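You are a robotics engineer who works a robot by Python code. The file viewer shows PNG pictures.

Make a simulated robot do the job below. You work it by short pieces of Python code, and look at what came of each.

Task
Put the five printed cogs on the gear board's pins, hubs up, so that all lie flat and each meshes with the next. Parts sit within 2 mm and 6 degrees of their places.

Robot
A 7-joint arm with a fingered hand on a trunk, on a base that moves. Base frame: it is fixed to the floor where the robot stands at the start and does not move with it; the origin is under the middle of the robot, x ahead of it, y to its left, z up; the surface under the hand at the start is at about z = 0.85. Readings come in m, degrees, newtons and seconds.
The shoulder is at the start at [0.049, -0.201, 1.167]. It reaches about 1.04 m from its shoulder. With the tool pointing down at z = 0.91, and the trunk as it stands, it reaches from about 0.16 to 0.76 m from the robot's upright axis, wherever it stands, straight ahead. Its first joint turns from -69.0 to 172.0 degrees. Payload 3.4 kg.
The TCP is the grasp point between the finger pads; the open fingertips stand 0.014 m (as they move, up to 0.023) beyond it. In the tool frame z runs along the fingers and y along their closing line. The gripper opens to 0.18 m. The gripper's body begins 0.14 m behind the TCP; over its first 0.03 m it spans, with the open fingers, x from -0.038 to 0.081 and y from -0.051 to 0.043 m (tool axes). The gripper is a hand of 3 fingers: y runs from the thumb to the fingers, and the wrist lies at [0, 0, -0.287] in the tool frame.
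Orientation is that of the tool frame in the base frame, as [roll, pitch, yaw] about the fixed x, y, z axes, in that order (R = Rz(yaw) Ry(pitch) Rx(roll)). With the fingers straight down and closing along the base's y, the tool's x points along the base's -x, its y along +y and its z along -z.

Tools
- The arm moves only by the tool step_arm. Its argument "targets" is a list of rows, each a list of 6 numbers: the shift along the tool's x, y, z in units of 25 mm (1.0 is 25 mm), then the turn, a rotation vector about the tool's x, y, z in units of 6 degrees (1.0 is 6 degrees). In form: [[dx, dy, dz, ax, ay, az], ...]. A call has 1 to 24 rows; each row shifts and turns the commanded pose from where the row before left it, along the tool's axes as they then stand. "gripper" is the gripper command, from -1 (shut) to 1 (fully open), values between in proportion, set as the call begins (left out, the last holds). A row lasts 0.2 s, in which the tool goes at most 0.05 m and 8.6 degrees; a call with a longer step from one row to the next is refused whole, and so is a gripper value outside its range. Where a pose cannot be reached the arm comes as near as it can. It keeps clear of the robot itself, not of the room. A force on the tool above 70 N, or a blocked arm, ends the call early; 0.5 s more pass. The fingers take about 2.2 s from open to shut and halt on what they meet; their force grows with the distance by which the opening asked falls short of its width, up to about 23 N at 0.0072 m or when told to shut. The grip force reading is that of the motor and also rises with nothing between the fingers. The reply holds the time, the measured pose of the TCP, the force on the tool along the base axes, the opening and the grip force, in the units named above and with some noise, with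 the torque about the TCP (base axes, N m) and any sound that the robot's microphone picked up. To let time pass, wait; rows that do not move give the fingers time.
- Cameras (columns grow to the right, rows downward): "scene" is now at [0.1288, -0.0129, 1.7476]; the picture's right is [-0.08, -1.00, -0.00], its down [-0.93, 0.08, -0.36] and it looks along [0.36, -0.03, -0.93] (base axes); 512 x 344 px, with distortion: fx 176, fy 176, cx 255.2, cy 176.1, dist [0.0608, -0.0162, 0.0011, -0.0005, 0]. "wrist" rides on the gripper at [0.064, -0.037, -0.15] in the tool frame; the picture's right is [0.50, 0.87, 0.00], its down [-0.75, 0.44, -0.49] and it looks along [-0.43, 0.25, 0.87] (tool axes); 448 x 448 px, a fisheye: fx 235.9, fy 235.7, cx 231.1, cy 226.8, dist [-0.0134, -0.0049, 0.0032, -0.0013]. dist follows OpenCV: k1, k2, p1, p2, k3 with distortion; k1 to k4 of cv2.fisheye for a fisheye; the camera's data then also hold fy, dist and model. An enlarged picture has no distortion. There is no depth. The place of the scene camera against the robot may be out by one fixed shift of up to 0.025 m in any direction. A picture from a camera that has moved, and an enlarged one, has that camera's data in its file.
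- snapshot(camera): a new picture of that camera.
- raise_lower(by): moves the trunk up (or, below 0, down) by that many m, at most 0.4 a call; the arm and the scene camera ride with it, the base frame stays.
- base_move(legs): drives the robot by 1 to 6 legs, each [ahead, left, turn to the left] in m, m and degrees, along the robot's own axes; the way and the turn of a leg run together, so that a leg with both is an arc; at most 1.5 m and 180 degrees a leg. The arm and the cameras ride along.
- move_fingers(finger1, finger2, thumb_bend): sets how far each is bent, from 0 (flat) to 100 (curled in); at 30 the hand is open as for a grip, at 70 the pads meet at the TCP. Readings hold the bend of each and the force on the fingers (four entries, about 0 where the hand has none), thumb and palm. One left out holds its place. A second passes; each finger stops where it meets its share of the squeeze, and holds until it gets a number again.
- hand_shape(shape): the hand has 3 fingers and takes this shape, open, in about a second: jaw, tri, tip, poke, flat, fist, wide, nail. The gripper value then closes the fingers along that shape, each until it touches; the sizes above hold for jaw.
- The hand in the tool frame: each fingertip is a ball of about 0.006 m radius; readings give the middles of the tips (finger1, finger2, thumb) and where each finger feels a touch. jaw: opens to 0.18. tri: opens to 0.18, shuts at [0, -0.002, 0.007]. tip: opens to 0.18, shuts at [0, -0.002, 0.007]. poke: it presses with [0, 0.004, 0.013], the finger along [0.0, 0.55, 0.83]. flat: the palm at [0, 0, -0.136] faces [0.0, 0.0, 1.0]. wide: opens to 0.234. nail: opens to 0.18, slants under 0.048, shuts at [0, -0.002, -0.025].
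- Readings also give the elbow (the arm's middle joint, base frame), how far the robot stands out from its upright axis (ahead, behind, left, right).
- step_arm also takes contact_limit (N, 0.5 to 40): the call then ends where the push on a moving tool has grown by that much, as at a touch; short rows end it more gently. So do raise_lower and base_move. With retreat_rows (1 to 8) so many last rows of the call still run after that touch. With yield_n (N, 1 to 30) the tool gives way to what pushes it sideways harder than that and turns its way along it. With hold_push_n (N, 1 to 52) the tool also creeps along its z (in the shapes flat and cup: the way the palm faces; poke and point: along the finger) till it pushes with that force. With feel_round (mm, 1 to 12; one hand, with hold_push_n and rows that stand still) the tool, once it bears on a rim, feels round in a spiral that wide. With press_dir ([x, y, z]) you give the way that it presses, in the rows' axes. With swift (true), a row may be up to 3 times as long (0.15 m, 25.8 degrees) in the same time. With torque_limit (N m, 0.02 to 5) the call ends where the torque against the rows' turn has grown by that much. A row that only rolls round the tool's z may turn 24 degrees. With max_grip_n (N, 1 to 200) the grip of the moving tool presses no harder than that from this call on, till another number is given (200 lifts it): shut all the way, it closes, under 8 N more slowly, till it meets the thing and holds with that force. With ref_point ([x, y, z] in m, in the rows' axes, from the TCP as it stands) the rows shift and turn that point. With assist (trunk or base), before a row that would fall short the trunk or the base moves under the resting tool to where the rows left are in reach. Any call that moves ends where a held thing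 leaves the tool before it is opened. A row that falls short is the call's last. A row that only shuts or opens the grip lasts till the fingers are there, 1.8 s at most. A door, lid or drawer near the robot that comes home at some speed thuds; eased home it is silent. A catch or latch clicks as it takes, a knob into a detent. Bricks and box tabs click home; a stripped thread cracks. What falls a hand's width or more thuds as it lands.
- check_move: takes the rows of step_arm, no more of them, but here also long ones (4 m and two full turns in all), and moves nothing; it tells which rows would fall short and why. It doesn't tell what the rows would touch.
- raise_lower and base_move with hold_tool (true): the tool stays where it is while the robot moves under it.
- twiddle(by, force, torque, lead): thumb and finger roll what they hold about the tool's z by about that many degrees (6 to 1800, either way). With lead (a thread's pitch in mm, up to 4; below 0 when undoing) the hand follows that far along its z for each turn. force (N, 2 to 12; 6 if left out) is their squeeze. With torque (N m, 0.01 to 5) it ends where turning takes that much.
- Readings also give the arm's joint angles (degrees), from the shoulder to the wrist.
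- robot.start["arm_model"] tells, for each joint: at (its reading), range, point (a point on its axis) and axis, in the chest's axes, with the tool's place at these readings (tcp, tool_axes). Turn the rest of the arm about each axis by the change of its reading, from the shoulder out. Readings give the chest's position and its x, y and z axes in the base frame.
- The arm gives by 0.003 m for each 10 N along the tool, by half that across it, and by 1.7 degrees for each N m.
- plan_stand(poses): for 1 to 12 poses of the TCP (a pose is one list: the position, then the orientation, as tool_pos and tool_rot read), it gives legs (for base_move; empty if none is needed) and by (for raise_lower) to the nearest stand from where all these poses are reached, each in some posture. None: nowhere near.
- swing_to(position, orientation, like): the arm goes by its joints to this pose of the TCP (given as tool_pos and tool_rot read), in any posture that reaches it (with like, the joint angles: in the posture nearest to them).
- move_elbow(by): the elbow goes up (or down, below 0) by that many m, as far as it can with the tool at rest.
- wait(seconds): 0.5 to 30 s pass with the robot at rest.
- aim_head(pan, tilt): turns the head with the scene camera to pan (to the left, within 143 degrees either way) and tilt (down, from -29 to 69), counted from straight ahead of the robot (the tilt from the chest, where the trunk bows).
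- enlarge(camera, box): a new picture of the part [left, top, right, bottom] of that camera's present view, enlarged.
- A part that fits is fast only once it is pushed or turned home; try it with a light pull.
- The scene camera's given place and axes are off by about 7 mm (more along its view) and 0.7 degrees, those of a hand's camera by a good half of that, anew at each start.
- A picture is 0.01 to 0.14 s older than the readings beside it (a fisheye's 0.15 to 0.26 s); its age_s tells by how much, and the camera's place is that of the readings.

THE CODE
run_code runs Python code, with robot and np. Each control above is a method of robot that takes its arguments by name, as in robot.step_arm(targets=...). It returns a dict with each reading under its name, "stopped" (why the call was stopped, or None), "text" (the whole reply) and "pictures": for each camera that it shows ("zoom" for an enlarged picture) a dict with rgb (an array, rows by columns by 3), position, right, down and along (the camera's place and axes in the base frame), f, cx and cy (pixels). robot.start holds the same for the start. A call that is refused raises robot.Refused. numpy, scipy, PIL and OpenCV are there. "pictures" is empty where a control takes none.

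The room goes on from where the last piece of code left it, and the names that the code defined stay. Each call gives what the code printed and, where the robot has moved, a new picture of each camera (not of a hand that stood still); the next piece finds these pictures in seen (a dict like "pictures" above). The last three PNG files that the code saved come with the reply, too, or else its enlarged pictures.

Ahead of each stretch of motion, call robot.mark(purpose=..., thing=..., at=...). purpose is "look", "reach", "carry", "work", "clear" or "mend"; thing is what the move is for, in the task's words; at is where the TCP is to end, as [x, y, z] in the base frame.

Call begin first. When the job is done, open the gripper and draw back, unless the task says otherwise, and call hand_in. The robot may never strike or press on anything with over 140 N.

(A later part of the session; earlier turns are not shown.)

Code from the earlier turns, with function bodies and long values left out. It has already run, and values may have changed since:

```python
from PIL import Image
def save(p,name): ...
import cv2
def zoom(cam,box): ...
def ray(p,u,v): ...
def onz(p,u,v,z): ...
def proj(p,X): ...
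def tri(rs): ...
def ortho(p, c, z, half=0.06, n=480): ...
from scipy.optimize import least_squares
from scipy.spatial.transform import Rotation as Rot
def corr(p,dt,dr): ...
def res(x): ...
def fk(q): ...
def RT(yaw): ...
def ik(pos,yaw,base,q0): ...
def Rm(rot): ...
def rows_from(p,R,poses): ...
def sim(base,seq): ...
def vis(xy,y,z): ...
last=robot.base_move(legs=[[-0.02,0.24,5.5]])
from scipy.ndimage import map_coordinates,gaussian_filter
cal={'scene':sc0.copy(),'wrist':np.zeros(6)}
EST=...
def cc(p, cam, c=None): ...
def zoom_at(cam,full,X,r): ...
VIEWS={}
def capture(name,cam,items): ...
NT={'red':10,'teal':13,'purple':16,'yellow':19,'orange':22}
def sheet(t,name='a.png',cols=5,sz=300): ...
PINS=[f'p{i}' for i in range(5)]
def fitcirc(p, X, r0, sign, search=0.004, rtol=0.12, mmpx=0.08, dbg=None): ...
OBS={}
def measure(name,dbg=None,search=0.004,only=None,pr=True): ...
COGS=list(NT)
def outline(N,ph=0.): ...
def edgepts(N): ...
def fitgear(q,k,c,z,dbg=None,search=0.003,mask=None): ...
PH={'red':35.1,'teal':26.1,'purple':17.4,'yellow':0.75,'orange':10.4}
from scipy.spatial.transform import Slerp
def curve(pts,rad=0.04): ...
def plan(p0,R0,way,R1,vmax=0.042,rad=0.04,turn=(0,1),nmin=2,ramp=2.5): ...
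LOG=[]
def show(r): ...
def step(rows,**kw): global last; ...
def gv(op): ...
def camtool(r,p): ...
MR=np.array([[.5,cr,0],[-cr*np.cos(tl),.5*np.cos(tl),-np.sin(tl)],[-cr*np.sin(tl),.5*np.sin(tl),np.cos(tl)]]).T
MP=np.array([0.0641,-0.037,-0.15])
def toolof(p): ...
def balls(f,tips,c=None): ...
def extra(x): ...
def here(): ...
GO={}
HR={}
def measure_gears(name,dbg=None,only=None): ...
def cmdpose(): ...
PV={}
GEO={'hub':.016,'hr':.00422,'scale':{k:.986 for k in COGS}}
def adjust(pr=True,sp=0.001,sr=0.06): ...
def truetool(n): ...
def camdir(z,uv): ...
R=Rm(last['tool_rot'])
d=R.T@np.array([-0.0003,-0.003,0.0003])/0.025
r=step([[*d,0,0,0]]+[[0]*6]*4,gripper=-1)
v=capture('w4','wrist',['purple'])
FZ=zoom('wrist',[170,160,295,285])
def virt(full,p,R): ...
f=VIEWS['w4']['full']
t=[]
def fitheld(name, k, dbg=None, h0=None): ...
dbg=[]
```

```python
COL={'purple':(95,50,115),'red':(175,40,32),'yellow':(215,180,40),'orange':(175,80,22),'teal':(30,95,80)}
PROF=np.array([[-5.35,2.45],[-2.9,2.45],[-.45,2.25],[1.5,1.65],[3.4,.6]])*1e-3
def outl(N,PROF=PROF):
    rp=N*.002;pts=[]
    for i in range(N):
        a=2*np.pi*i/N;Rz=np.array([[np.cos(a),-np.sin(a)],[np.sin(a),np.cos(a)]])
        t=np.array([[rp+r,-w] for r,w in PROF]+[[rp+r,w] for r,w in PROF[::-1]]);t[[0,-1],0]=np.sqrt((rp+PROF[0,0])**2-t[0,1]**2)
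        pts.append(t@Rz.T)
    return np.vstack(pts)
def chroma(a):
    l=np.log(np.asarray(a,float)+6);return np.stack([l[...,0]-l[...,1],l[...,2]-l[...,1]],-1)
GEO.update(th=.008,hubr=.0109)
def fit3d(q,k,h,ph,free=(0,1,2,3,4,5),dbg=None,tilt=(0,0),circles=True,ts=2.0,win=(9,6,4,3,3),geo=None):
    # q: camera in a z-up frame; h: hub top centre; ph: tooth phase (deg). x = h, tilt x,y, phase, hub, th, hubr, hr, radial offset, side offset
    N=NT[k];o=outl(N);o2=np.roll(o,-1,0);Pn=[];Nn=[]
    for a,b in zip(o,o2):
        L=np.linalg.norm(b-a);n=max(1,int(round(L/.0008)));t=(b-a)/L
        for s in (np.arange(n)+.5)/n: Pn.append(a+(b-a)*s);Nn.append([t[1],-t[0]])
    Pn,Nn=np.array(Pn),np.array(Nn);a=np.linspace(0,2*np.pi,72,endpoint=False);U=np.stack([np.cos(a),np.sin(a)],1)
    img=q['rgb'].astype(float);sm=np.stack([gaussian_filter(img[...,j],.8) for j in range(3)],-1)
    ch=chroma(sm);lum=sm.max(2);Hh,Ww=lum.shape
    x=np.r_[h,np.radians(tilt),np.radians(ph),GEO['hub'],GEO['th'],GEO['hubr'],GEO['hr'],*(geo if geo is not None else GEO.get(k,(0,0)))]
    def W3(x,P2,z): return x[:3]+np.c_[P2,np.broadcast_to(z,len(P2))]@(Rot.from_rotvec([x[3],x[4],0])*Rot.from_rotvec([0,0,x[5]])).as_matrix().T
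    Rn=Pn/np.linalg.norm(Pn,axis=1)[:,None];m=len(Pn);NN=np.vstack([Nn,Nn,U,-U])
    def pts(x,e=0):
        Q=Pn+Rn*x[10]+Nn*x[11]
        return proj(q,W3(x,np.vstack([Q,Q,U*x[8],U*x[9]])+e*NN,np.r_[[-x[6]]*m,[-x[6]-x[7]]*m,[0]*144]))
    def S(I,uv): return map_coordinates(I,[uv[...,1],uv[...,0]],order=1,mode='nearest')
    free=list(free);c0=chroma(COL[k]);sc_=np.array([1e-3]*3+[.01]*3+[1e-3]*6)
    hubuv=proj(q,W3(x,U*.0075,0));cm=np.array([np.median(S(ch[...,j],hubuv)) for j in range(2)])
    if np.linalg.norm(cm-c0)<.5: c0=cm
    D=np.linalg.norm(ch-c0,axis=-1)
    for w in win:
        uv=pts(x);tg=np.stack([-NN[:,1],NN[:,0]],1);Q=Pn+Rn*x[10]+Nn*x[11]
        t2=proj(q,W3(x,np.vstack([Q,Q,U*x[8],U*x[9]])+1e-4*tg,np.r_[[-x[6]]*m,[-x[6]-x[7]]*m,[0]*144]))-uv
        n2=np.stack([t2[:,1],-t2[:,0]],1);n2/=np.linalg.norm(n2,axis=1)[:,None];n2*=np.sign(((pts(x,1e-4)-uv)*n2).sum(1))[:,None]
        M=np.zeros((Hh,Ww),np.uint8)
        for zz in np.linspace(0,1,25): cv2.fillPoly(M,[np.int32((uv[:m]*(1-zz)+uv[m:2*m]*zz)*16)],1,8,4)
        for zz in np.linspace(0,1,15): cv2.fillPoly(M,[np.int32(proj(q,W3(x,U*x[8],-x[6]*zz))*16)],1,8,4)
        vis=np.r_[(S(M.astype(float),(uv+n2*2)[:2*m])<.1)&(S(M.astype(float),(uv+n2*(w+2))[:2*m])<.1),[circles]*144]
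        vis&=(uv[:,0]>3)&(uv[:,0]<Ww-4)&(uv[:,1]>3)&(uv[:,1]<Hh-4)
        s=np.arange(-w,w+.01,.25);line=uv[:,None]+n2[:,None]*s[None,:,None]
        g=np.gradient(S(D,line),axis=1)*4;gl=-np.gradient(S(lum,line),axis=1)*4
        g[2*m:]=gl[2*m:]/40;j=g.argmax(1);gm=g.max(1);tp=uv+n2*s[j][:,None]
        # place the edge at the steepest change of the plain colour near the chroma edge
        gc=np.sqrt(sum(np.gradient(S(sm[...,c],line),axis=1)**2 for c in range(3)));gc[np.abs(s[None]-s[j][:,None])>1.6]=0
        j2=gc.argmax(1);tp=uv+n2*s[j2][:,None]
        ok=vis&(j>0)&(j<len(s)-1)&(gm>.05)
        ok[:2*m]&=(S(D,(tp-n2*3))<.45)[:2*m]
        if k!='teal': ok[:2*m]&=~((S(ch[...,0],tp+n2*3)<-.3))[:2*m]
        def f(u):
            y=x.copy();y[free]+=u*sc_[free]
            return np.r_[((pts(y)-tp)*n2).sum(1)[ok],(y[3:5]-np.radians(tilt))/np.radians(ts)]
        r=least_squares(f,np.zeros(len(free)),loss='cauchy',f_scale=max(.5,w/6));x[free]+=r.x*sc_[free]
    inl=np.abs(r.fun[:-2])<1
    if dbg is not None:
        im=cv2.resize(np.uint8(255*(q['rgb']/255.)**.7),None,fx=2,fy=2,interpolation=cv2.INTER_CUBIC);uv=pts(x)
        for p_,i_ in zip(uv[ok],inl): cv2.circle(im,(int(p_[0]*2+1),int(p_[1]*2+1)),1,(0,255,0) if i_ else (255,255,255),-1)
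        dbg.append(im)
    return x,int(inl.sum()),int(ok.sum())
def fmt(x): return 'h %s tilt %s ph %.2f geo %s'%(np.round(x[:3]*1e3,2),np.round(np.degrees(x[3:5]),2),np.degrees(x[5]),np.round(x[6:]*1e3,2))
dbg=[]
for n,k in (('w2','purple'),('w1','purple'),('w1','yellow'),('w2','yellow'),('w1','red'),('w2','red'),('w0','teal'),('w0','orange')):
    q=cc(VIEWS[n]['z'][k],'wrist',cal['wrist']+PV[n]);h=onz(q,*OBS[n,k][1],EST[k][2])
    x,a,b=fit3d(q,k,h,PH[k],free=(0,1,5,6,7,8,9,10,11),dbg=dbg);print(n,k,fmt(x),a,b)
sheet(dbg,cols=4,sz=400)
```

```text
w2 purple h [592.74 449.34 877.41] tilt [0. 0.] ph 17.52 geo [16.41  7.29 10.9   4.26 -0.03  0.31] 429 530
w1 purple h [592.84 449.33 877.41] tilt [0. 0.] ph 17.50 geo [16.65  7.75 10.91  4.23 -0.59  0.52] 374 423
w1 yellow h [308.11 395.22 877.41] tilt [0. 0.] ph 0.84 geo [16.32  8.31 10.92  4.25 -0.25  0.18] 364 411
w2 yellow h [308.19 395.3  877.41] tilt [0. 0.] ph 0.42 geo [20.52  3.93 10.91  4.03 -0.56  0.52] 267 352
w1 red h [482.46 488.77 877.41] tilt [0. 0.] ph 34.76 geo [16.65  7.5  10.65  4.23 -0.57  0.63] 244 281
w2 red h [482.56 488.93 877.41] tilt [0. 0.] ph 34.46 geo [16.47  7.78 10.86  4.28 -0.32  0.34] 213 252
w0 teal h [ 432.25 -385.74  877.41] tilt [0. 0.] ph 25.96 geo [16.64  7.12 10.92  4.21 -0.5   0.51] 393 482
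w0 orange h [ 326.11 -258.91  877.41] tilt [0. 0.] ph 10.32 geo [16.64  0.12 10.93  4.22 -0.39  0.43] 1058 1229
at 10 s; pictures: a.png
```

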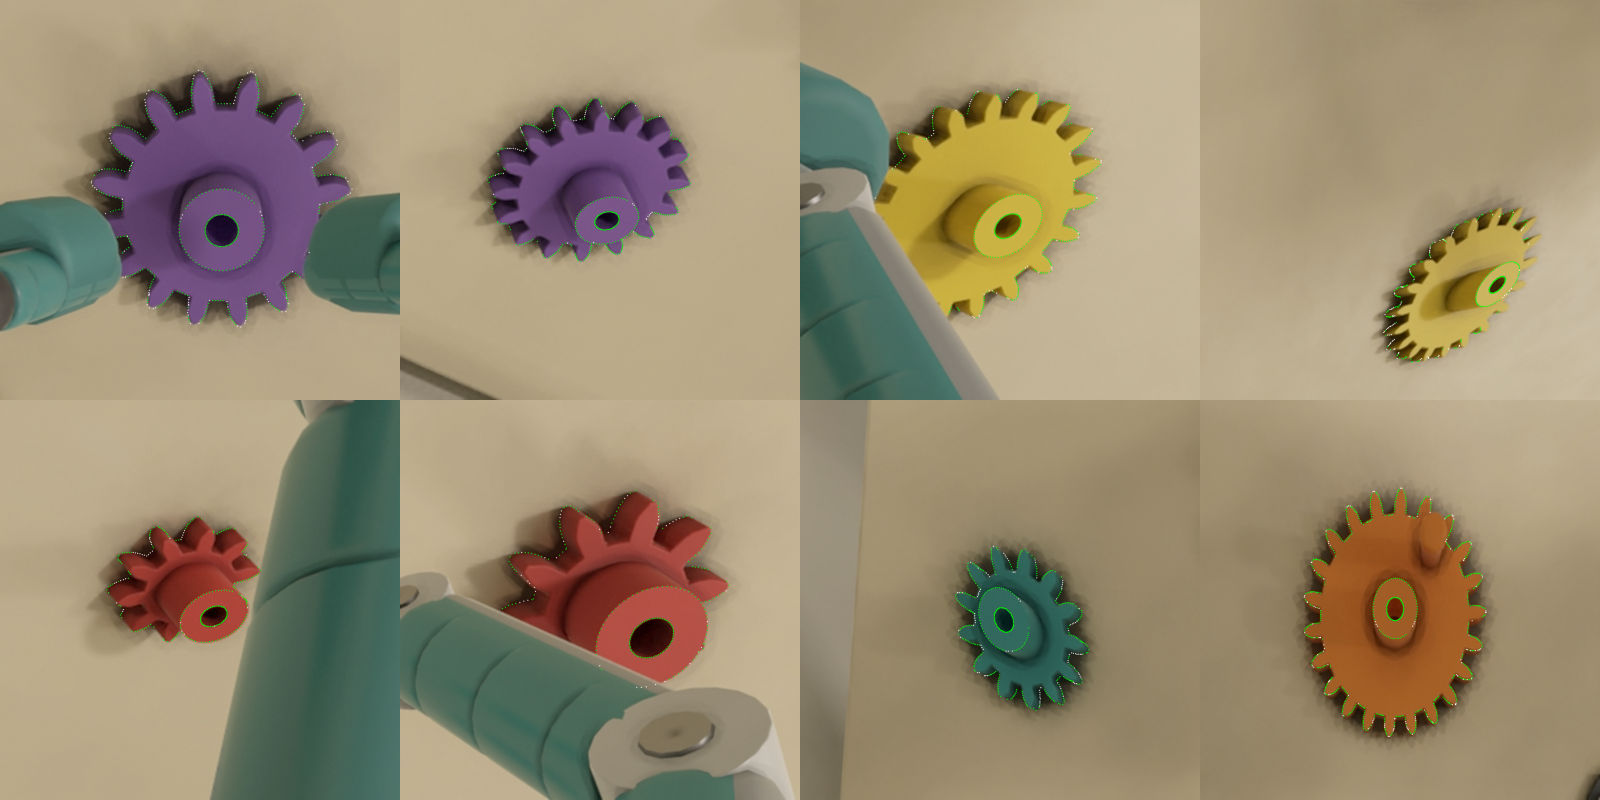

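```python
GEO.update(hub=.0164,th=.0076,hubr=.01091,hr=.004245)
for k in COGS: GEO[k]=(-.0002,.00033)
def toolcam(z):
    p,R=toolof(z);q=dict(cc(z,'wrist'));F=np.diag([1.,-1,-1])@R.T
    q['position']=F@(q['position']-p)
    for a in('right','down','along'): q[a]=F@q[a]
    return q
def held(k,ph=None,dbg=None,z=None,h0=(0,0,.004)):
    # held cog in the frame (tool x, -tool y, -tool z)
    if z is None: z=zoom('wrist',{'red':[195,175,270,250],'teal':[188,168,278,258],'purple':[180,160,285,265],'yellow':[172,152,292,272],'orange':[165,145,300,280]}[k])
    q=toolcam(z);h=np.array(h0,float)
    h,r,inl=fitcirc(q,h,GEO['hr'],-1,search=.005);o=q['position'];h=o+(h-o)*GEO['hr']/r
    if ph is None: ph=fitgear(q,k,h,h[2]-GEO['hub'],search=.001)[1]
    x,a,b=fit3d(q,k,h,ph,dbg=dbg);print('held',k,fmt(x)[:-40],a,b,'hole only',np.round(h*1e3,2));return x
dbg=[];held('purple',dbg=dbg,z=VIEWS['w3b']['z']['purple']);HX=held('purple',dbg=dbg)
p0=np.array(last['tool_pos']);R0=Rm(last['tool_rot'])
tgt=np.array([*(EST['t4'][:2]+[0.012,0.044]),0.932])
rows=plan(p0,R0,[p0+[0,0,.075],[*tgt[:2]+[.02,.04],.95],tgt],RT(255),rad=[0.05,0.04],turn=(.08,.9))
print(len(rows),robot.check_move(targets=rows)['text'])
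robot.mark(purpose='carry',thing='purple cog',at=tgt.tolist())
r=step(rows);print(tgt)
v=capture('w5','wrist',PINS);HX=held('purple',dbg=dbg);sheet(dbg,'b.png',3,500)
dbg=[];measure('w5',dbg,search=.005);sheet(dbg,cols=10,sz=150)
```

```text
held purple h [ 1.68  1.69 -0.17] tilt [-0.08 -0.6 ] ph 17.78 g 390 464 hole only [1.9  1.82 0.35]
held purple h [ 0.65 -1.33  3.37] tilt [1.25 0.44] ph 15.90 g 327 390 hole only [ 1.22 -0.96  4.66]
17 every row is in reach
fingertips at the last pose, as now bent (base frame): [[0.295, -0.006, 0.924], [0.304, 0.018, 0.925], [0.318, 0.001, 0.925]]
{'stopped': 'stopped in row 17: the held thing left the tool; the commanded pose is now the measured one', 'time_s': 14.8, 'tool_pos': [0.3085, 0.0043, 0.9322], 'tool_rot': [180.0, 0.1, -105.0], 'wrist_force': [0.0, -0.3, 0.0], 'torque': [0.02, 0.01, 0.01], 'opening': 0.0, 'grasp_force': 21.0, 'finger forces': [0.1, 0.1, 0.0, 0.0, 0.0, 0.0], 'fingertips': [[-0.0152, 0.0022, 0.0007], [-0.001, -0.0119, 0.0045], [-0.0004, 0.006, 0.004]], 'joint angles': [106.1, 79.4, -91.2, 136.1, -82.2, 95.2, 77.6]}
[0.3069 0.0043 0.932 ]
held purple h [ 64.95  37.86 147.13] tilt [50.83 -0.  ] ph -78.42 g 24 33 hole only [-13.26 -14.8  -27.45]
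w5 w0 [-0.84 -1.84] 8.97 0.44
w5 t0 [-0.76 -1.85] 2.63 0.65
w5 w1 [-0.82 -1.92] 8.95 0.85
w5 t1 [-0.77 -1.98] 2.64 0.67
w5 w2 [ 3.04 -4.92] 8.74 0.26
w5 t2 [-3.66  2.47] 3.01 0.22
w5 w3 [-0.74 -1.79] 8.92 0.74
w5 t3 [-0.68 -1.8 ] 2.57 0.62
w5 w4 [-0.61 -1.62] 8.92 0.96
w5 t4 [-0.58 -1.61] 2.59 1.0
at 19 s; pictures: scene, wrist, b.png, a.png
```

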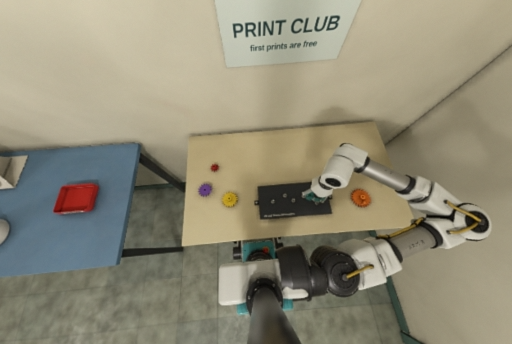

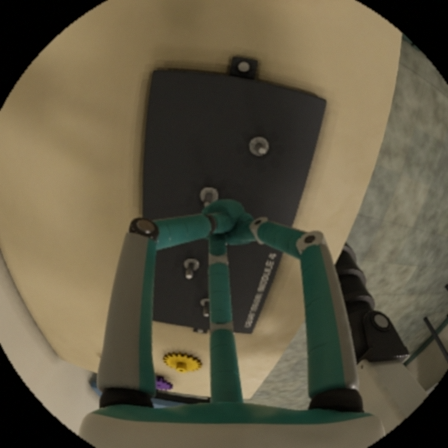

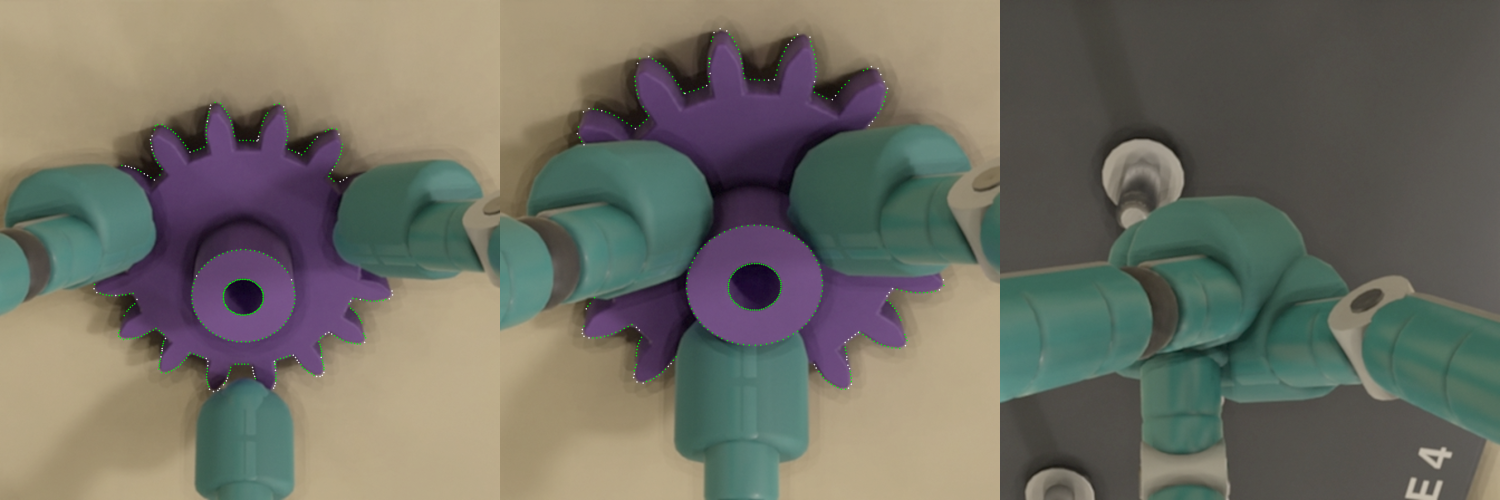

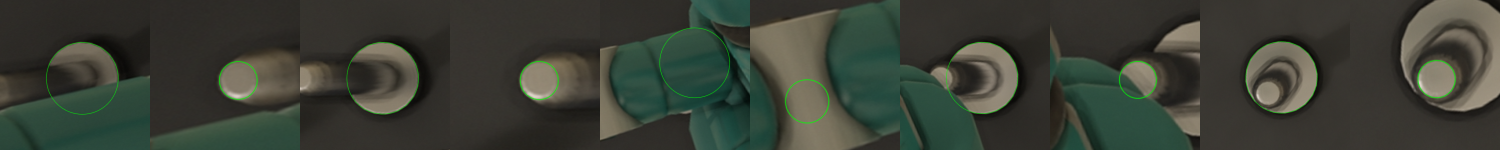

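```python
print(last['text'])
f=robot.snapshot(camera='scene')['pictures']['scene']
z=zoom('scene',[185,155,250,215]);Image.fromarray(z['rgb']).resize((1024,692),Image.BICUBIC).save('a.png')
print(onz(cc(f,'scene'),205,190,0.87))
z=zoom('wrist',[130,170,330,290]);Image.fromarray(z['rgb']).resize((896,896),Image.BICUBIC).save('b.png')
```

```text
time_s: 14.8
tool_pos: [0.3085, 0.0043, 0.9322]
tool_rot: [180.0, 0.1, -105.0]
wrist_force: [0.0, -0.3, 0.0]
torque: [0.02, 0.01, 0.01]
opening: 0.0
grasp_force: 21.0
shape: jaw
bend: [75.0, 73.0, 71.0]
finger forces: [0.1, 0.1, 0.0, 0.0, 0.0, 0.0]
fingertips: [[-0.0152, 0.0022, 0.0007], [-0.001, -0.0119, 0.0045], [-0.0004, 0.006, 0.004]]
joint angles: [106.1, 79.4, -91.2, 136.1, -82.2, 95.2, 77.6]
elbow: [0.1757, -0.3193, 1.1868]
joints allow a turn about the tool's z of: [90.0, -240.0]
trunk travel left (down, up): [-0.276, 0.267]
robot x, y, heading: [-0.0305, 0.2387, 5.8]
stands out: [0.421, 0.273, 0.258, 0.651]
chest position: [0.0005, 0.2341, 1.1694]
chest axes: [[0.9903, 0.0991, -0.0972], [-0.099, 0.9951, 0.0054], [0.0973, 0.0043, 0.9952]]
head pan, tilt: [-4.6, 68.8]
stopped in row 17: the held thing left the tool; the commanded pose is now the measured one
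[0.3524 0.5217 0.87  ]
at 22 s; pictures: a.png, b.png
```

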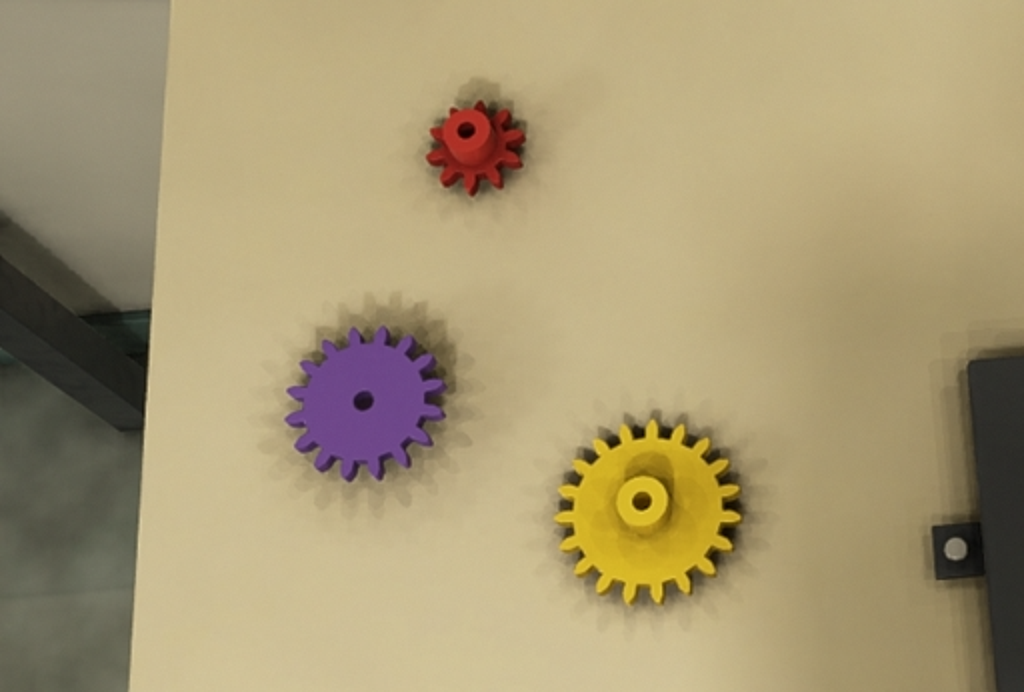

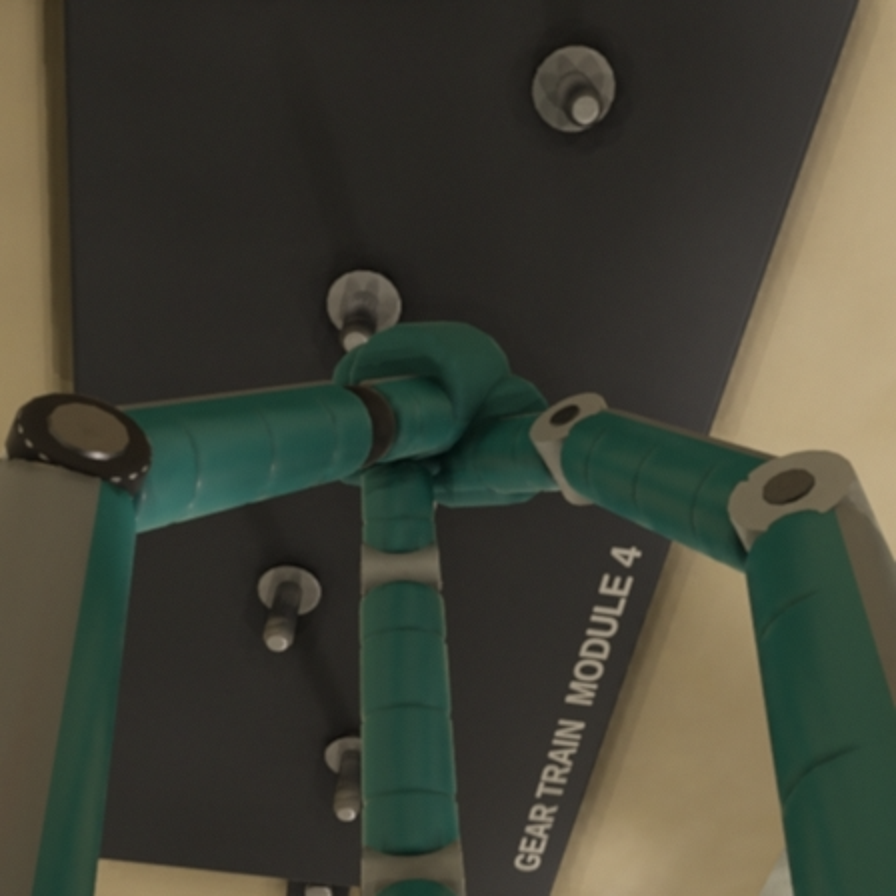

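```python
OBS['w5','w0']=OBS.get(('w5','w0'));
if OBS['w5','w0'] is None: del OBS['w5','w0']
for D_ in (OBS,GO,HR): D_.pop(('w3','purple'),None)
adjust()
v=capture('s3','scene',['red','yellow','orange']);measure('s3')
f=VIEWS['w4']['full'];t=[]
def preview(k,i,yaws,zz=.92):
    t=[]
    for yaw in yaws:
        p=np.array([*EST[f't{i}'][:2],zz]);q=virt(f,p,RT(yaw));im=f['rgb'].copy()
        cv2.polylines(im,[np.int32(proj(q,p+np.c_[outl(NT[k]),np.full(10*NT[k],-.02)]))],True,(255,255,0),1)
        for j in range(5):
            uv=proj(q,[EST[f'w{j}'],EST[f't{j}']]).astype(int);cv2.circle(im,tuple(map(int,uv[0])),7,(255,255,255),1);cv2.line(im,tuple(map(int,uv[0])),tuple(map(int,uv[1])),(255,0,0),2)
        cv2.putText(im,'%s %d'%(k,yaw),(140,90),0,.8,(255,255,255),2);t.append(im[60:380,70:390])
    return t
sheet(preview('yellow',3,(210,225,240,255,270))+preview('red',2,(210,225,240,255,270))+preview('teal',1,(195,210,225,240,255)),cols=5,sz=320)
```

```text
cost 39.4 n 288 scene [-12.812    3.6639  12.9688] [ 0.0267 -0.5003  0.3515] 
wrist [-0.7682 -2.196  -8.1474] [ 0.0497  0.1316 -0.1885] sd [0.3294 0.3228 1.4135] [0.052  0.0775 0.1141] 
base [ 0.5075 -0.0349] -0.038882919893895446 z [0.8767 0.8656 0.888 ] [0.0016 0.0016 0.0016] extra [ 0.  -0.2  0.3  0.3  0.1 -0.1] [16.4184  4.2484] [0.986  0.9928 0.9877 0.9845 0.991 ]
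red [0.4823 0.4892 0.8767] [0.9531 1.1683]
teal [ 0.4321 -0.3862  0.8767] [1.385  1.3736]
purple [0.5927 0.4496 0.8767] [0.9581 1.1289]
yellow [0.3076 0.3953 0.8767] [0.8536 1.0975]
orange [ 0.3255 -0.2593  0.8767] [1.1764 1.1718]
0 [0.2966 0.1766 0.888 ] [0.7179 0.9084]
1 [0.3293 0.1142 0.888 ] [0.7031 0.8615]
2 [0.3045 0.0749 0.888 ] [0.7441 0.8818]
3 [0.328  0.0214 0.888 ] [0.7667 0.8746]
4 [ 0.2945 -0.0406  0.888 ] [0.8598 0.9363]
[70.4244 46.4677 58.4741 70.4675]
s0 [ 0.43 -0.17  0.28] [-0.024 -0.01   0.031]
s1 [-0.02  0.1  -0.11] [ 0.012 -0.008 -0.003]
s2 [-0.48  0.09 -0.12] [ 0.012  0.012 -0.023]
w0 [ 0.59  0.12 -0.38] [ 0.034 -0.016 -0.041]
w1 [-1.52 -1.13 -0.08] [-0.029  0.039  0.069]
w2 [-1.52 -1.2   1.01] [ 0.004 -0.015 -0.044]
w3b [ 1.62  2.04 -0.82] [-0.011  0.011 -0.001]
w5 [-0.51  0.44  0.23] [ 0.004 -0.024  0.014]
{('w0', 't1'): array([-0.35, -0.14])}
s3 red [-0.08 -0.23] 4.25 0.79
s3 yellow [ 0.08 -0.14] 4.27 0.82
s3 orange [-0.26 -0.08] 4.29 0.75
at 25 s; pictures: a.png
```

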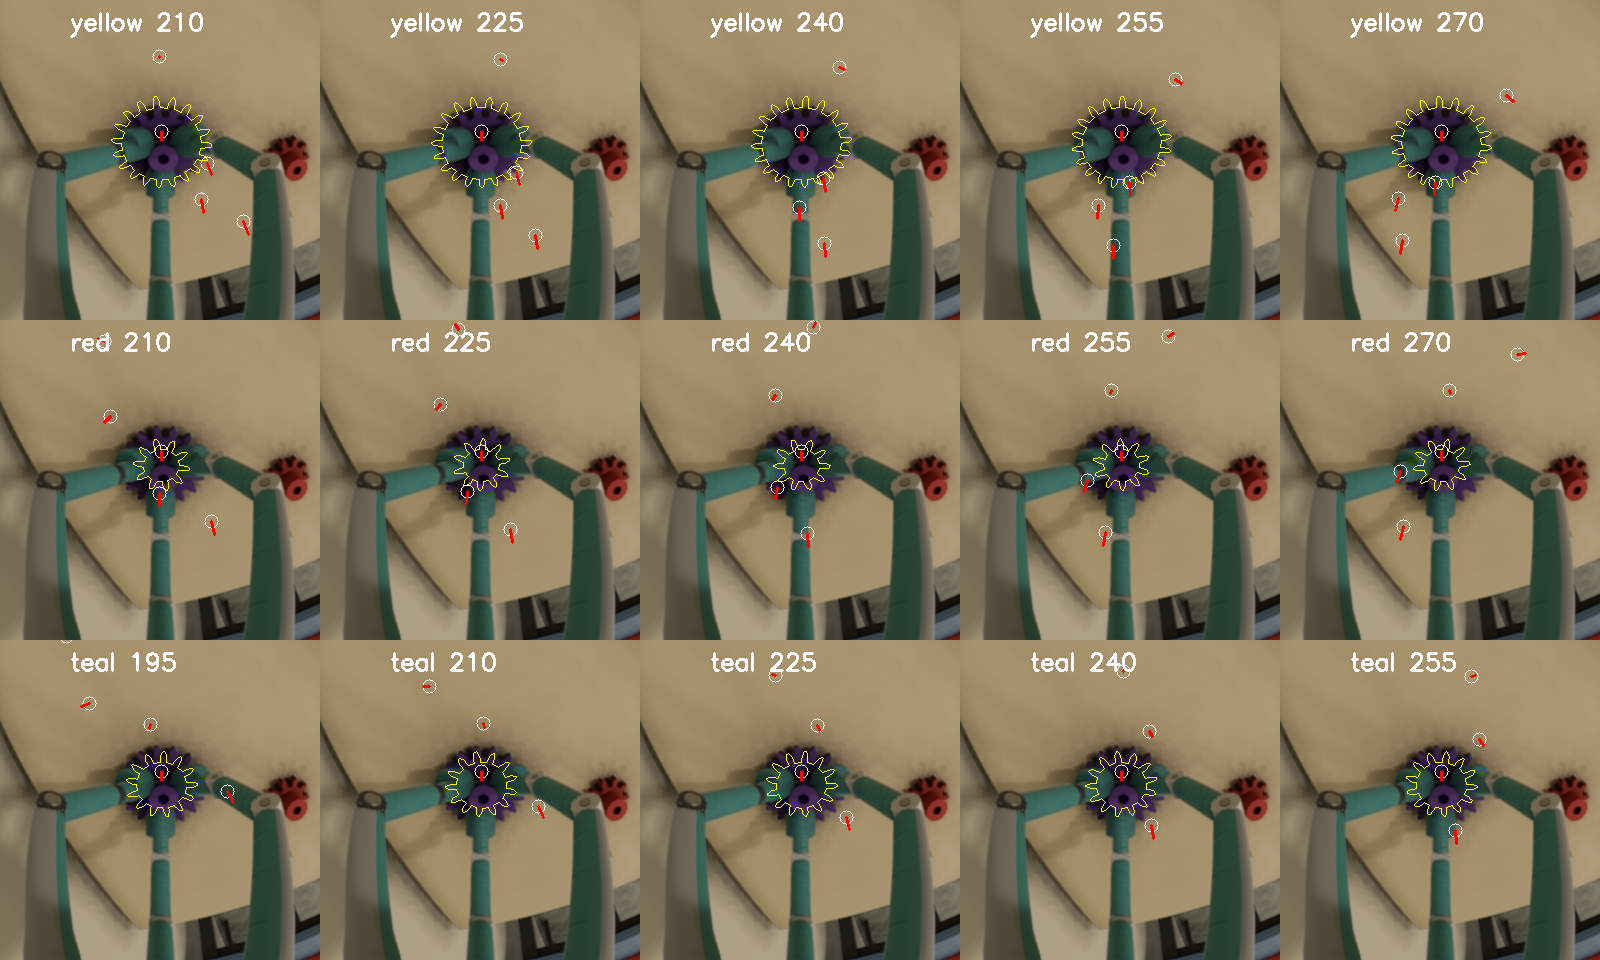

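```python
def cur():
    p,R=here();Rr=Rm(last['tool_rot'])
    return (p+np.array(last['tool_pos']))/2,Slerp([0,1],Rot.from_matrix([R,Rr]))(.3).as_matrix()
p0,R0=cur();tgt=np.array([*EST['yellow'][:2],0.877])
rows=plan(p0,R0,[[*tgt[:2],.945],tgt],RT(268),rad=0.045,turn=(0,.8),ramp=3.5)
print(len(rows),robot.check_move(targets=rows)['text'])
robot.mark(purpose='reach',thing='yellow cog',at=tgt.tolist())
r=step(rows,gripper=gv(0.046));print(tgt,here()[0])
dbg=[];HX=held('yellow',dbg=dbg,h0=(0,0,0));sheet(dbg,'b.png',1,800)
```

```text
14 every row is in reach
fingertips at the last pose, as now bent (base frame): [[0.306, 0.411, 0.875], [0.321, 0.396, 0.872], [0.304, 0.396, 0.872]]
{'stopped': None, 'time_s': 31.4, 'tool_pos': [0.3074, 0.3961, 0.8781], 'tool_rot': [-179.9, -0.3, -92.3], 'wrist_force': [-0.6, 0.1, -0.2], 'torque': [0.04, 0.02, 0.0], 'opening': 0.0462, 'grasp_force': 0.1, 'finger forces': [0.0, 0.1, 0.0, 0.0, 0.0, 0.0], 'fingertips': [[0.0251, 0.0153, 0.0069], [-0.0253, 0.015, 0.0068], [0.0002, -0.0298, 0.0066]], 'joint angles': [100.5, 7.4, -95.5, 106.0, -86.6, 84.3, 106.2]}
[0.3076 0.3953 0.877 ] [0.3069 0.395  0.8775]
held yellow h [ 0.67  0.62 -2.84] tilt [-0.11  0.  ] ph 17.23 g 396 496 hole only [ 0.99  0.81 -2.09]
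at 31 s; pictures: scene, wrist, b.png
```

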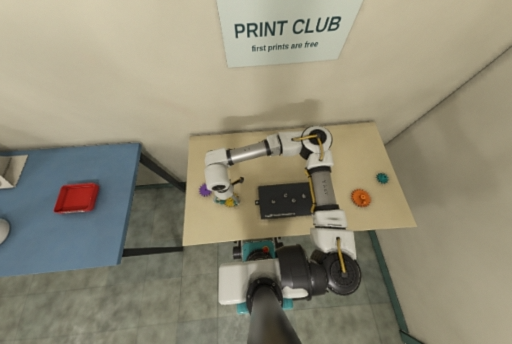

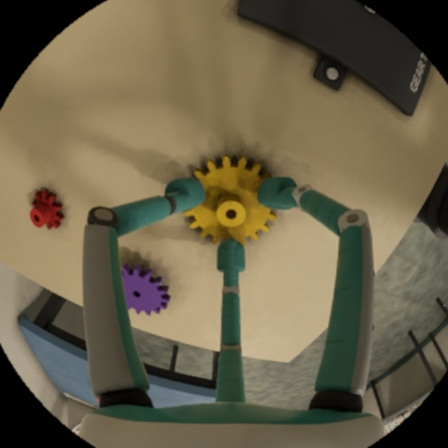

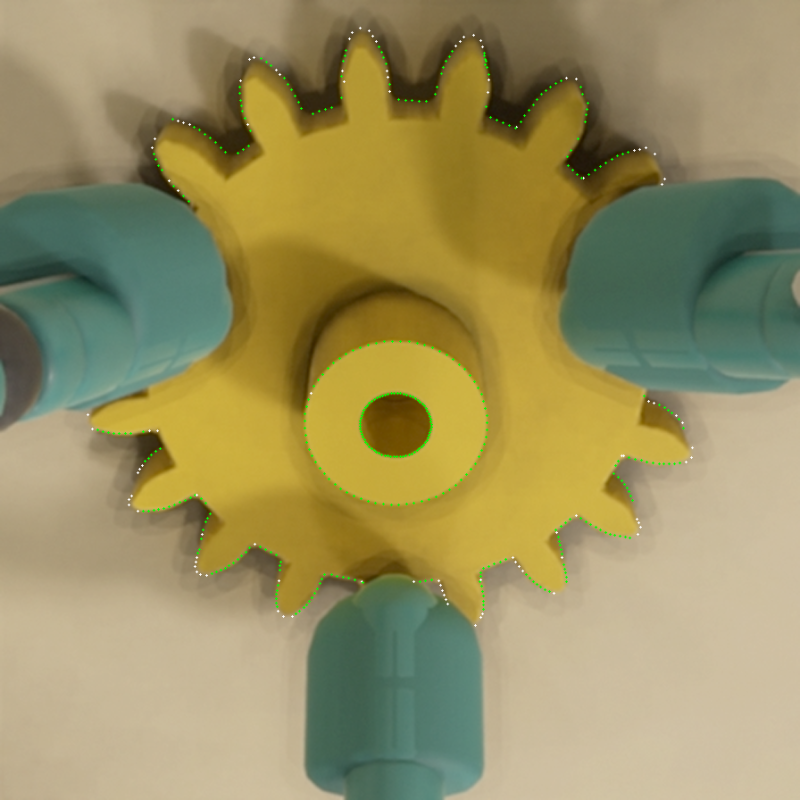

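```python
VIEWS['w6']={'cam':'wrist','full':robot.snapshot(camera='wrist')['pictures']['wrist'],'z':{'pflip':zoom('wrist',[105,255,180,325])}}
robot.mark(purpose='reach',thing='yellow cog',at=[0.3076,0.3953,0.874])
r=step([[.0006/.025,-.0006/.025,.0038/.025,0,0,0]]+[[0]*6]*5,gripper=-1,max_grip_n=6);print(r['touch'] if 'touch' in r else None)
dbg=[];HX=held('yellow',dbg=dbg);sheet(dbg,'b.png',1,800)
```

```text
{'stopped': None, 'time_s': 33.0, 'tool_pos': [0.3078, 0.3929, 0.8734], 'tool_rot': [-179.9, -0.3, -92.3], 'wrist_force': [1.0, -0.3, 0.7], 'torque': [0.02, 0.02, -0.01], 'opening': 0.0174, 'grasp_force': 6.2, 'finger forces': [4.2, 5.0, 0.1, 0.1, 4.5, 0.0], 'fingertips': [[0.0127, 0.0064, 0.0064], [-0.0141, 0.0077, 0.0077], [-0.0004, -0.0142, 0.0059]], 'joint angles': [100.1, 7.5, -95.8, 106.0, -87.1, 84.1, 106.0]}
[[0.0089, 0.0062, 0.008], [-0.0113, 0.0061, 0.0077], [-0.001, -0.0093, 0.0062]]
held yellow h [-0.75 -0.53  3.72] tilt [-0.12  0.  ] ph 16.92 g 372 459 hole only [-0.38 -0.31  4.56]
at 33 s; pictures: scene, wrist, b.png
```

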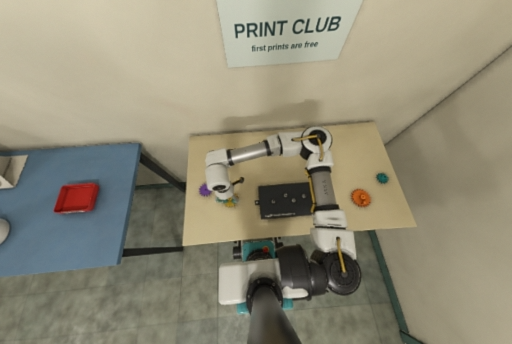

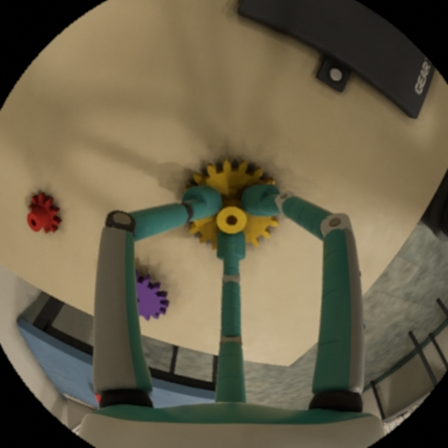

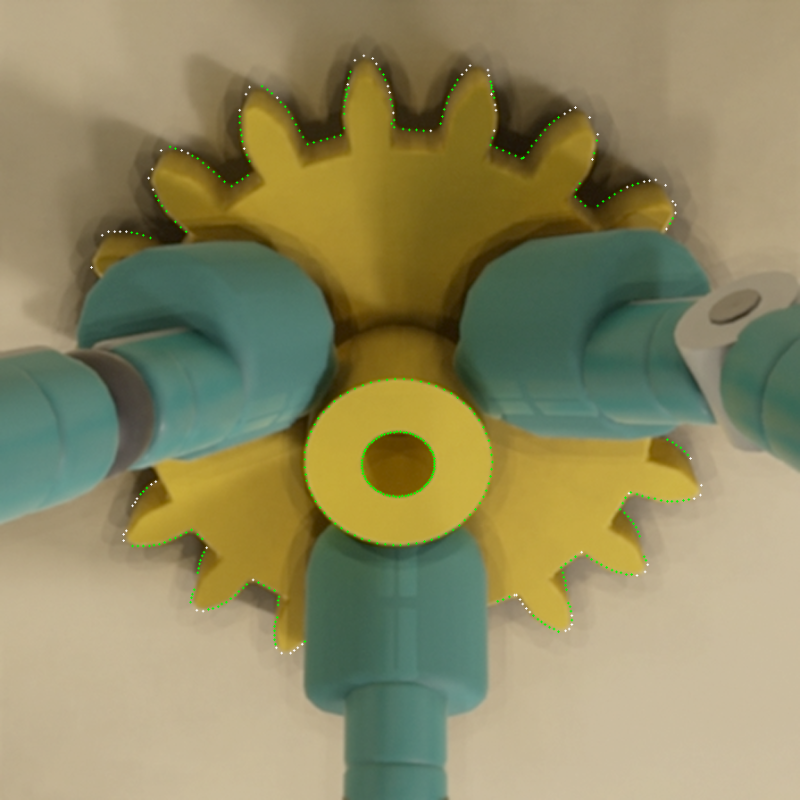

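```python
robot.mark(purpose='carry',thing='yellow cog',at=[0.3076,0.394,0.886])
r=step([[0,0,-.12,0,0,0],[0,0,-.2,0,0,0],[0,0,-.16,0,0,0]]);print(r.get('touch'))
dbg=[];HX=held('yellow',dbg=dbg)
last=robot.wait(seconds=2);show(last);print(last.get('touch'))
HX=held('yellow',dbg=dbg);sheet(dbg,'b.png',2,600)
```

```text
{'stopped': None, 'time_s': 34.1, 'tool_pos': [0.3092, 0.3938, 0.8838], 'tool_rot': [-179.8, -0.3, -92.2], 'wrist_force': [0.1, -0.3, -0.3], 'torque': [0.0, -0.02, 0.02], 'opening': 0.0178, 'grasp_force': 6.2, 'finger forces': [4.7, 5.6, 0.1, 0.0, 5.2, 0.0], 'fingertips': [[0.0116, 0.0069, 0.0072], [-0.0141, 0.0077, 0.0077], [0.0007, -0.0131, 0.0065]], 'joint angles': [100.9, 7.5, -95.0, 105.8, -86.1, 84.8, 105.8]}
[[0.0081, 0.0061, 0.007], [-0.0099, 0.0054, 0.0071], [-0.0007, -0.0091, 0.0075]]
held yellow h [-1.23 -1.31  3.72] tilt [-0.03 -0.23] ph 16.88 g 374 429 hole only [-0.61 -0.93  5.14]
{'stopped': None, 'time_s': 36.1, 'tool_pos': [0.3094, 0.3941, 0.8843], 'tool_rot': [-179.8, -0.3, -92.2], 'wrist_force': [-0.5, -0.4, -0.4], 'torque': [0.02, 0.0, -0.01], 'opening': 0.0168, 'grasp_force': 5.6, 'finger forces': [4.7, 5.5, 0.0, 0.2, 4.9, 0.0], 'fingertips': [[0.0128, 0.008, 0.0067], [-0.0141, 0.0077, 0.0077], [0.0007, -0.0131, 0.0065]], 'joint angles': [100.9, 7.5, -94.9, 105.7, -86.1, 84.8, 105.8]}
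[[0.0074, 0.0077, 0.0074], [-0.0108, 0.0055, 0.0067], [-0.001, -0.0084, 0.0073]]
held yellow h [-1.99 -1.54  3.08] tilt [-1.21 -0.24] ph 4.93 g 173 192 hole only [-1.56 -1.28  4.01]
at 36 s; pictures: scene, wrist, b.png
```

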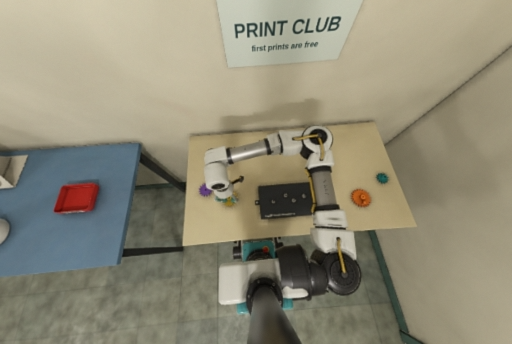

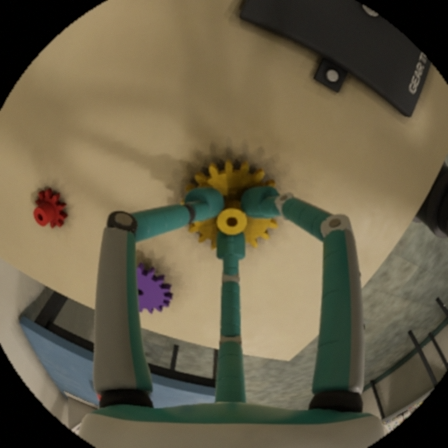

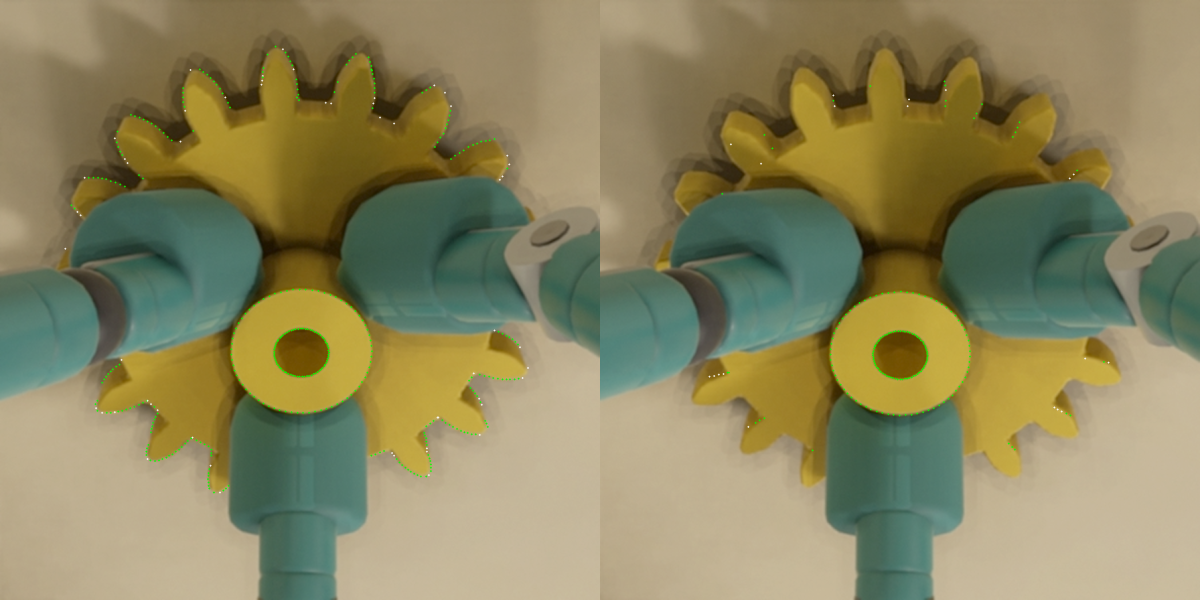

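```python
dbg=[];HX=held('yellow',ph=15,dbg=dbg);HX=held('yellow',ph=15,dbg=dbg);sheet(dbg,'b.png',2,600)
print(last['text'])
```

```text
held yellow h [-1.84 -1.44  3.36] tilt [ 0.62 -1.15] ph 14.69 g 384 454 hole only [-1.56 -1.29  4.  ]
held yellow h [-1.8  -1.42  3.46] tilt [ 0.64 -1.15] ph 14.70 g 373 451 hole only [-1.53 -1.27  4.06]
time_s: 36.1
tool_pos: [0.3094, 0.3941, 0.8843]
tool_rot: [-179.8, -0.3, -92.2]
wrist_force: [-0.5, -0.4, -0.4]
mean force: [0.14, 0.12, -0.27]
torque: [0.02, 0.0, -0.01]
opening: 0.0168
grasp_force: 5.6
shape: jaw
bend: [67.0, 66.0, 66.0]
finger forces: [4.7, 5.5, 0.0, 0.2, 4.9, 0.0]
fingertips: [[0.0128, 0.008, 0.0067], [-0.0141, 0.0077, 0.0077], [0.0007, -0.0131, 0.0065]]
touch: [[0.0074, 0.0077, 0.0074], [-0.0108, 0.0055, 0.0067], [-0.001, -0.0084, 0.0073]]
joint angles: [100.9, 7.5, -94.9, 105.7, -86.1, 84.8, 105.8]
elbow: [0.4181, 0.0627, 1.2045]
trunk travel left (down, up): [-0.276, 0.267]
robot x, y, heading: [-0.0305, 0.2386, 5.8]
stands out: [0.504, 0.274, 0.258, 0.283]
chest position: [0.0008, 0.2392, 1.1719]
chest axes: [[0.9905, 0.0989, -0.0961], [-0.0992, 0.9951, 0.0017], [0.0958, 0.0079, 0.9954]]
head pan, tilt: [-4.6, 68.8]
at 36 s; pictures: b.png
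```

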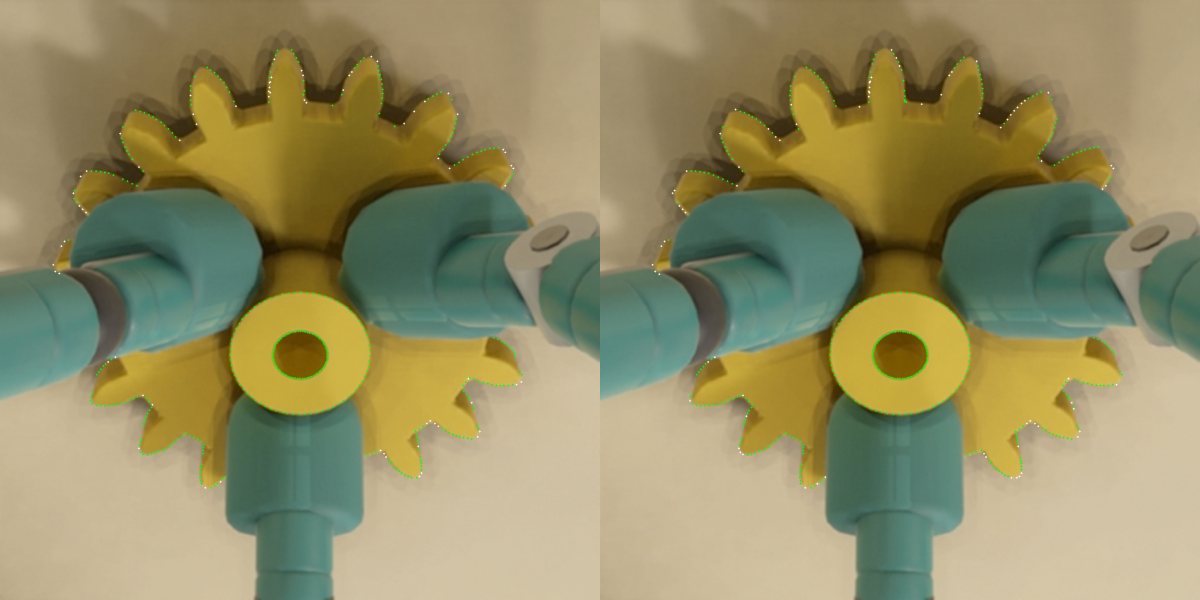

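```python
def locate(name,i,extra_obs=(),dbg=None,pins=None,pr=True):
    # true pose of the tool against the board, from the pins that show
    v=capture(name,'wrist',[f'p{j}' for j in (pins if pins is not None else range(5)) if j!=i]);measure(name,dbg,search=.004,pr=pr)
    ob=[(EST[f],z,uv) for (n,f),(z,uv) in OBS.items() if n==name]+list(extra_obs)
    def res(u):
        r=[*(u[:3]/.002),*(u[3:]/np.radians(.08))]
        for X,z,uv in ob: r+=list((onz(cc(z,'wrist',cal['wrist']+u),*uv,X[2])-X)[:2]/.00012)
        return np.array(r)
    s=least_squares(res,np.zeros(6),x_scale=.001,loss='soft_l1',f_scale=2);PV[name]=s.x
    p,R=truetool(name);print('located with',len(ob),'points; shift',np.round(s.x[:3]*1e3,2),np.round(np.degrees(s.x[3:]),3),'max res mm',round(np.abs(s.fun[6:]).max()*.12,2),'tool',p,Rot.from_matrix(R).as_euler('xyz',degrees=True))
    return p,R
def gearworld(x,p,R):
    F=R@np.diag([1.,-1,-1]);G=F@(Rot.from_rotvec([x[3],x[4],0])*Rot.from_rotvec([0,0,x[5]])).as_matrix()
    top=p+F@x[:3];return top,top-G[:,2]*.024,G
p0,R0=cur();tgt=np.array([*EST['t3'][:2],0.919])
rows=plan(p0,R0,[[*p0[:2],.93],[*tgt[:2],.93],tgt],RT(268),rad=[0.03,0.012],vmax=.03,ramp=4)
print(len(rows),robot.check_move(targets=rows)['text'])
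robot.mark(purpose='carry',thing='yellow cog',at=tgt.tolist())
r=step(rows+[[0]*6])
dbg=[];d2=[]
p,R=locate('w7',3,dbg=d2);HX=held('yellow',ph=np.degrees(HX[5]),dbg=dbg)
top,bot,G=gearworld(HX,p,R);print('bore bottom - pin tip',np.round((bot-EST['t3'])*1e3,2),'axis',G[:,2])
sheet(dbg,'b.png',1,700);sheet(d2,cols=8,sz=150)
```

```text
18 every row is in reach
fingertips at the last pose, as now bent (base frame): [[0.321, 0.01, 0.911], [0.322, 0.036, 0.911], [0.343, 0.021, 0.911]]
{'stopped': None, 'time_s': 40.2, 'tool_pos': [0.3292, 0.0225, 0.9166], 'tool_rot': [179.9, -0.1, -91.9], 'wrist_force': [-0.7, 0.6, -0.4], 'torque': [-0.01, 0.0, 0.03], 'opening': 0.0177, 'grasp_force': 6.5, 'finger forces': [4.7, 5.8, 0.0, 0.1, 4.8, 0.1], 'fingertips': [[0.0119, 0.0068, 0.0071], [-0.0132, 0.008, 0.0071], [0.0007, -0.0131, 0.0065]], 'joint angles': [103.4, 74.7, -91.4, 133.3, -84.5, 93.4, 66.3]}
w7 w0 [ 0.77 -4.21] 8.87 0.83
w7 t0 [ 0.88 -4.39] 2.57 0.71
w7 w1 [ 0.42 -3.44] 8.87 0.83
w7 t1 [ 0.48 -3.55] 2.59 0.72
w7 w2 [ 1.41 -1.81] 9.04 0.31
w7 t2 [-4.01 -1.75] 2.06 0.19
w7 w4 [ 0.58 -1.95] 8.87 0.85
w7 t4 [ 0.63 -1.89] 2.57 0.96
located with 6 points; shift [-0.83  2.06 -0.87] [-0.086 -0.011 -0.038] max res mm 0.06 tool [0.3286 0.0241 0.9188] [179.9789  -0.0288 -91.8209]
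held yellow h [-0.82 -1.01  4.36] tilt [0.04 0.66] ph 16.80 g 402 460 hole only [ 0.04 -0.49  6.25]
bore bottom - pin tip [-0.34  3.81 11.16] axis [-0.0006 -0.011   0.9999]
at 40 s; pictures: scene, wrist, b.png, a.png
```

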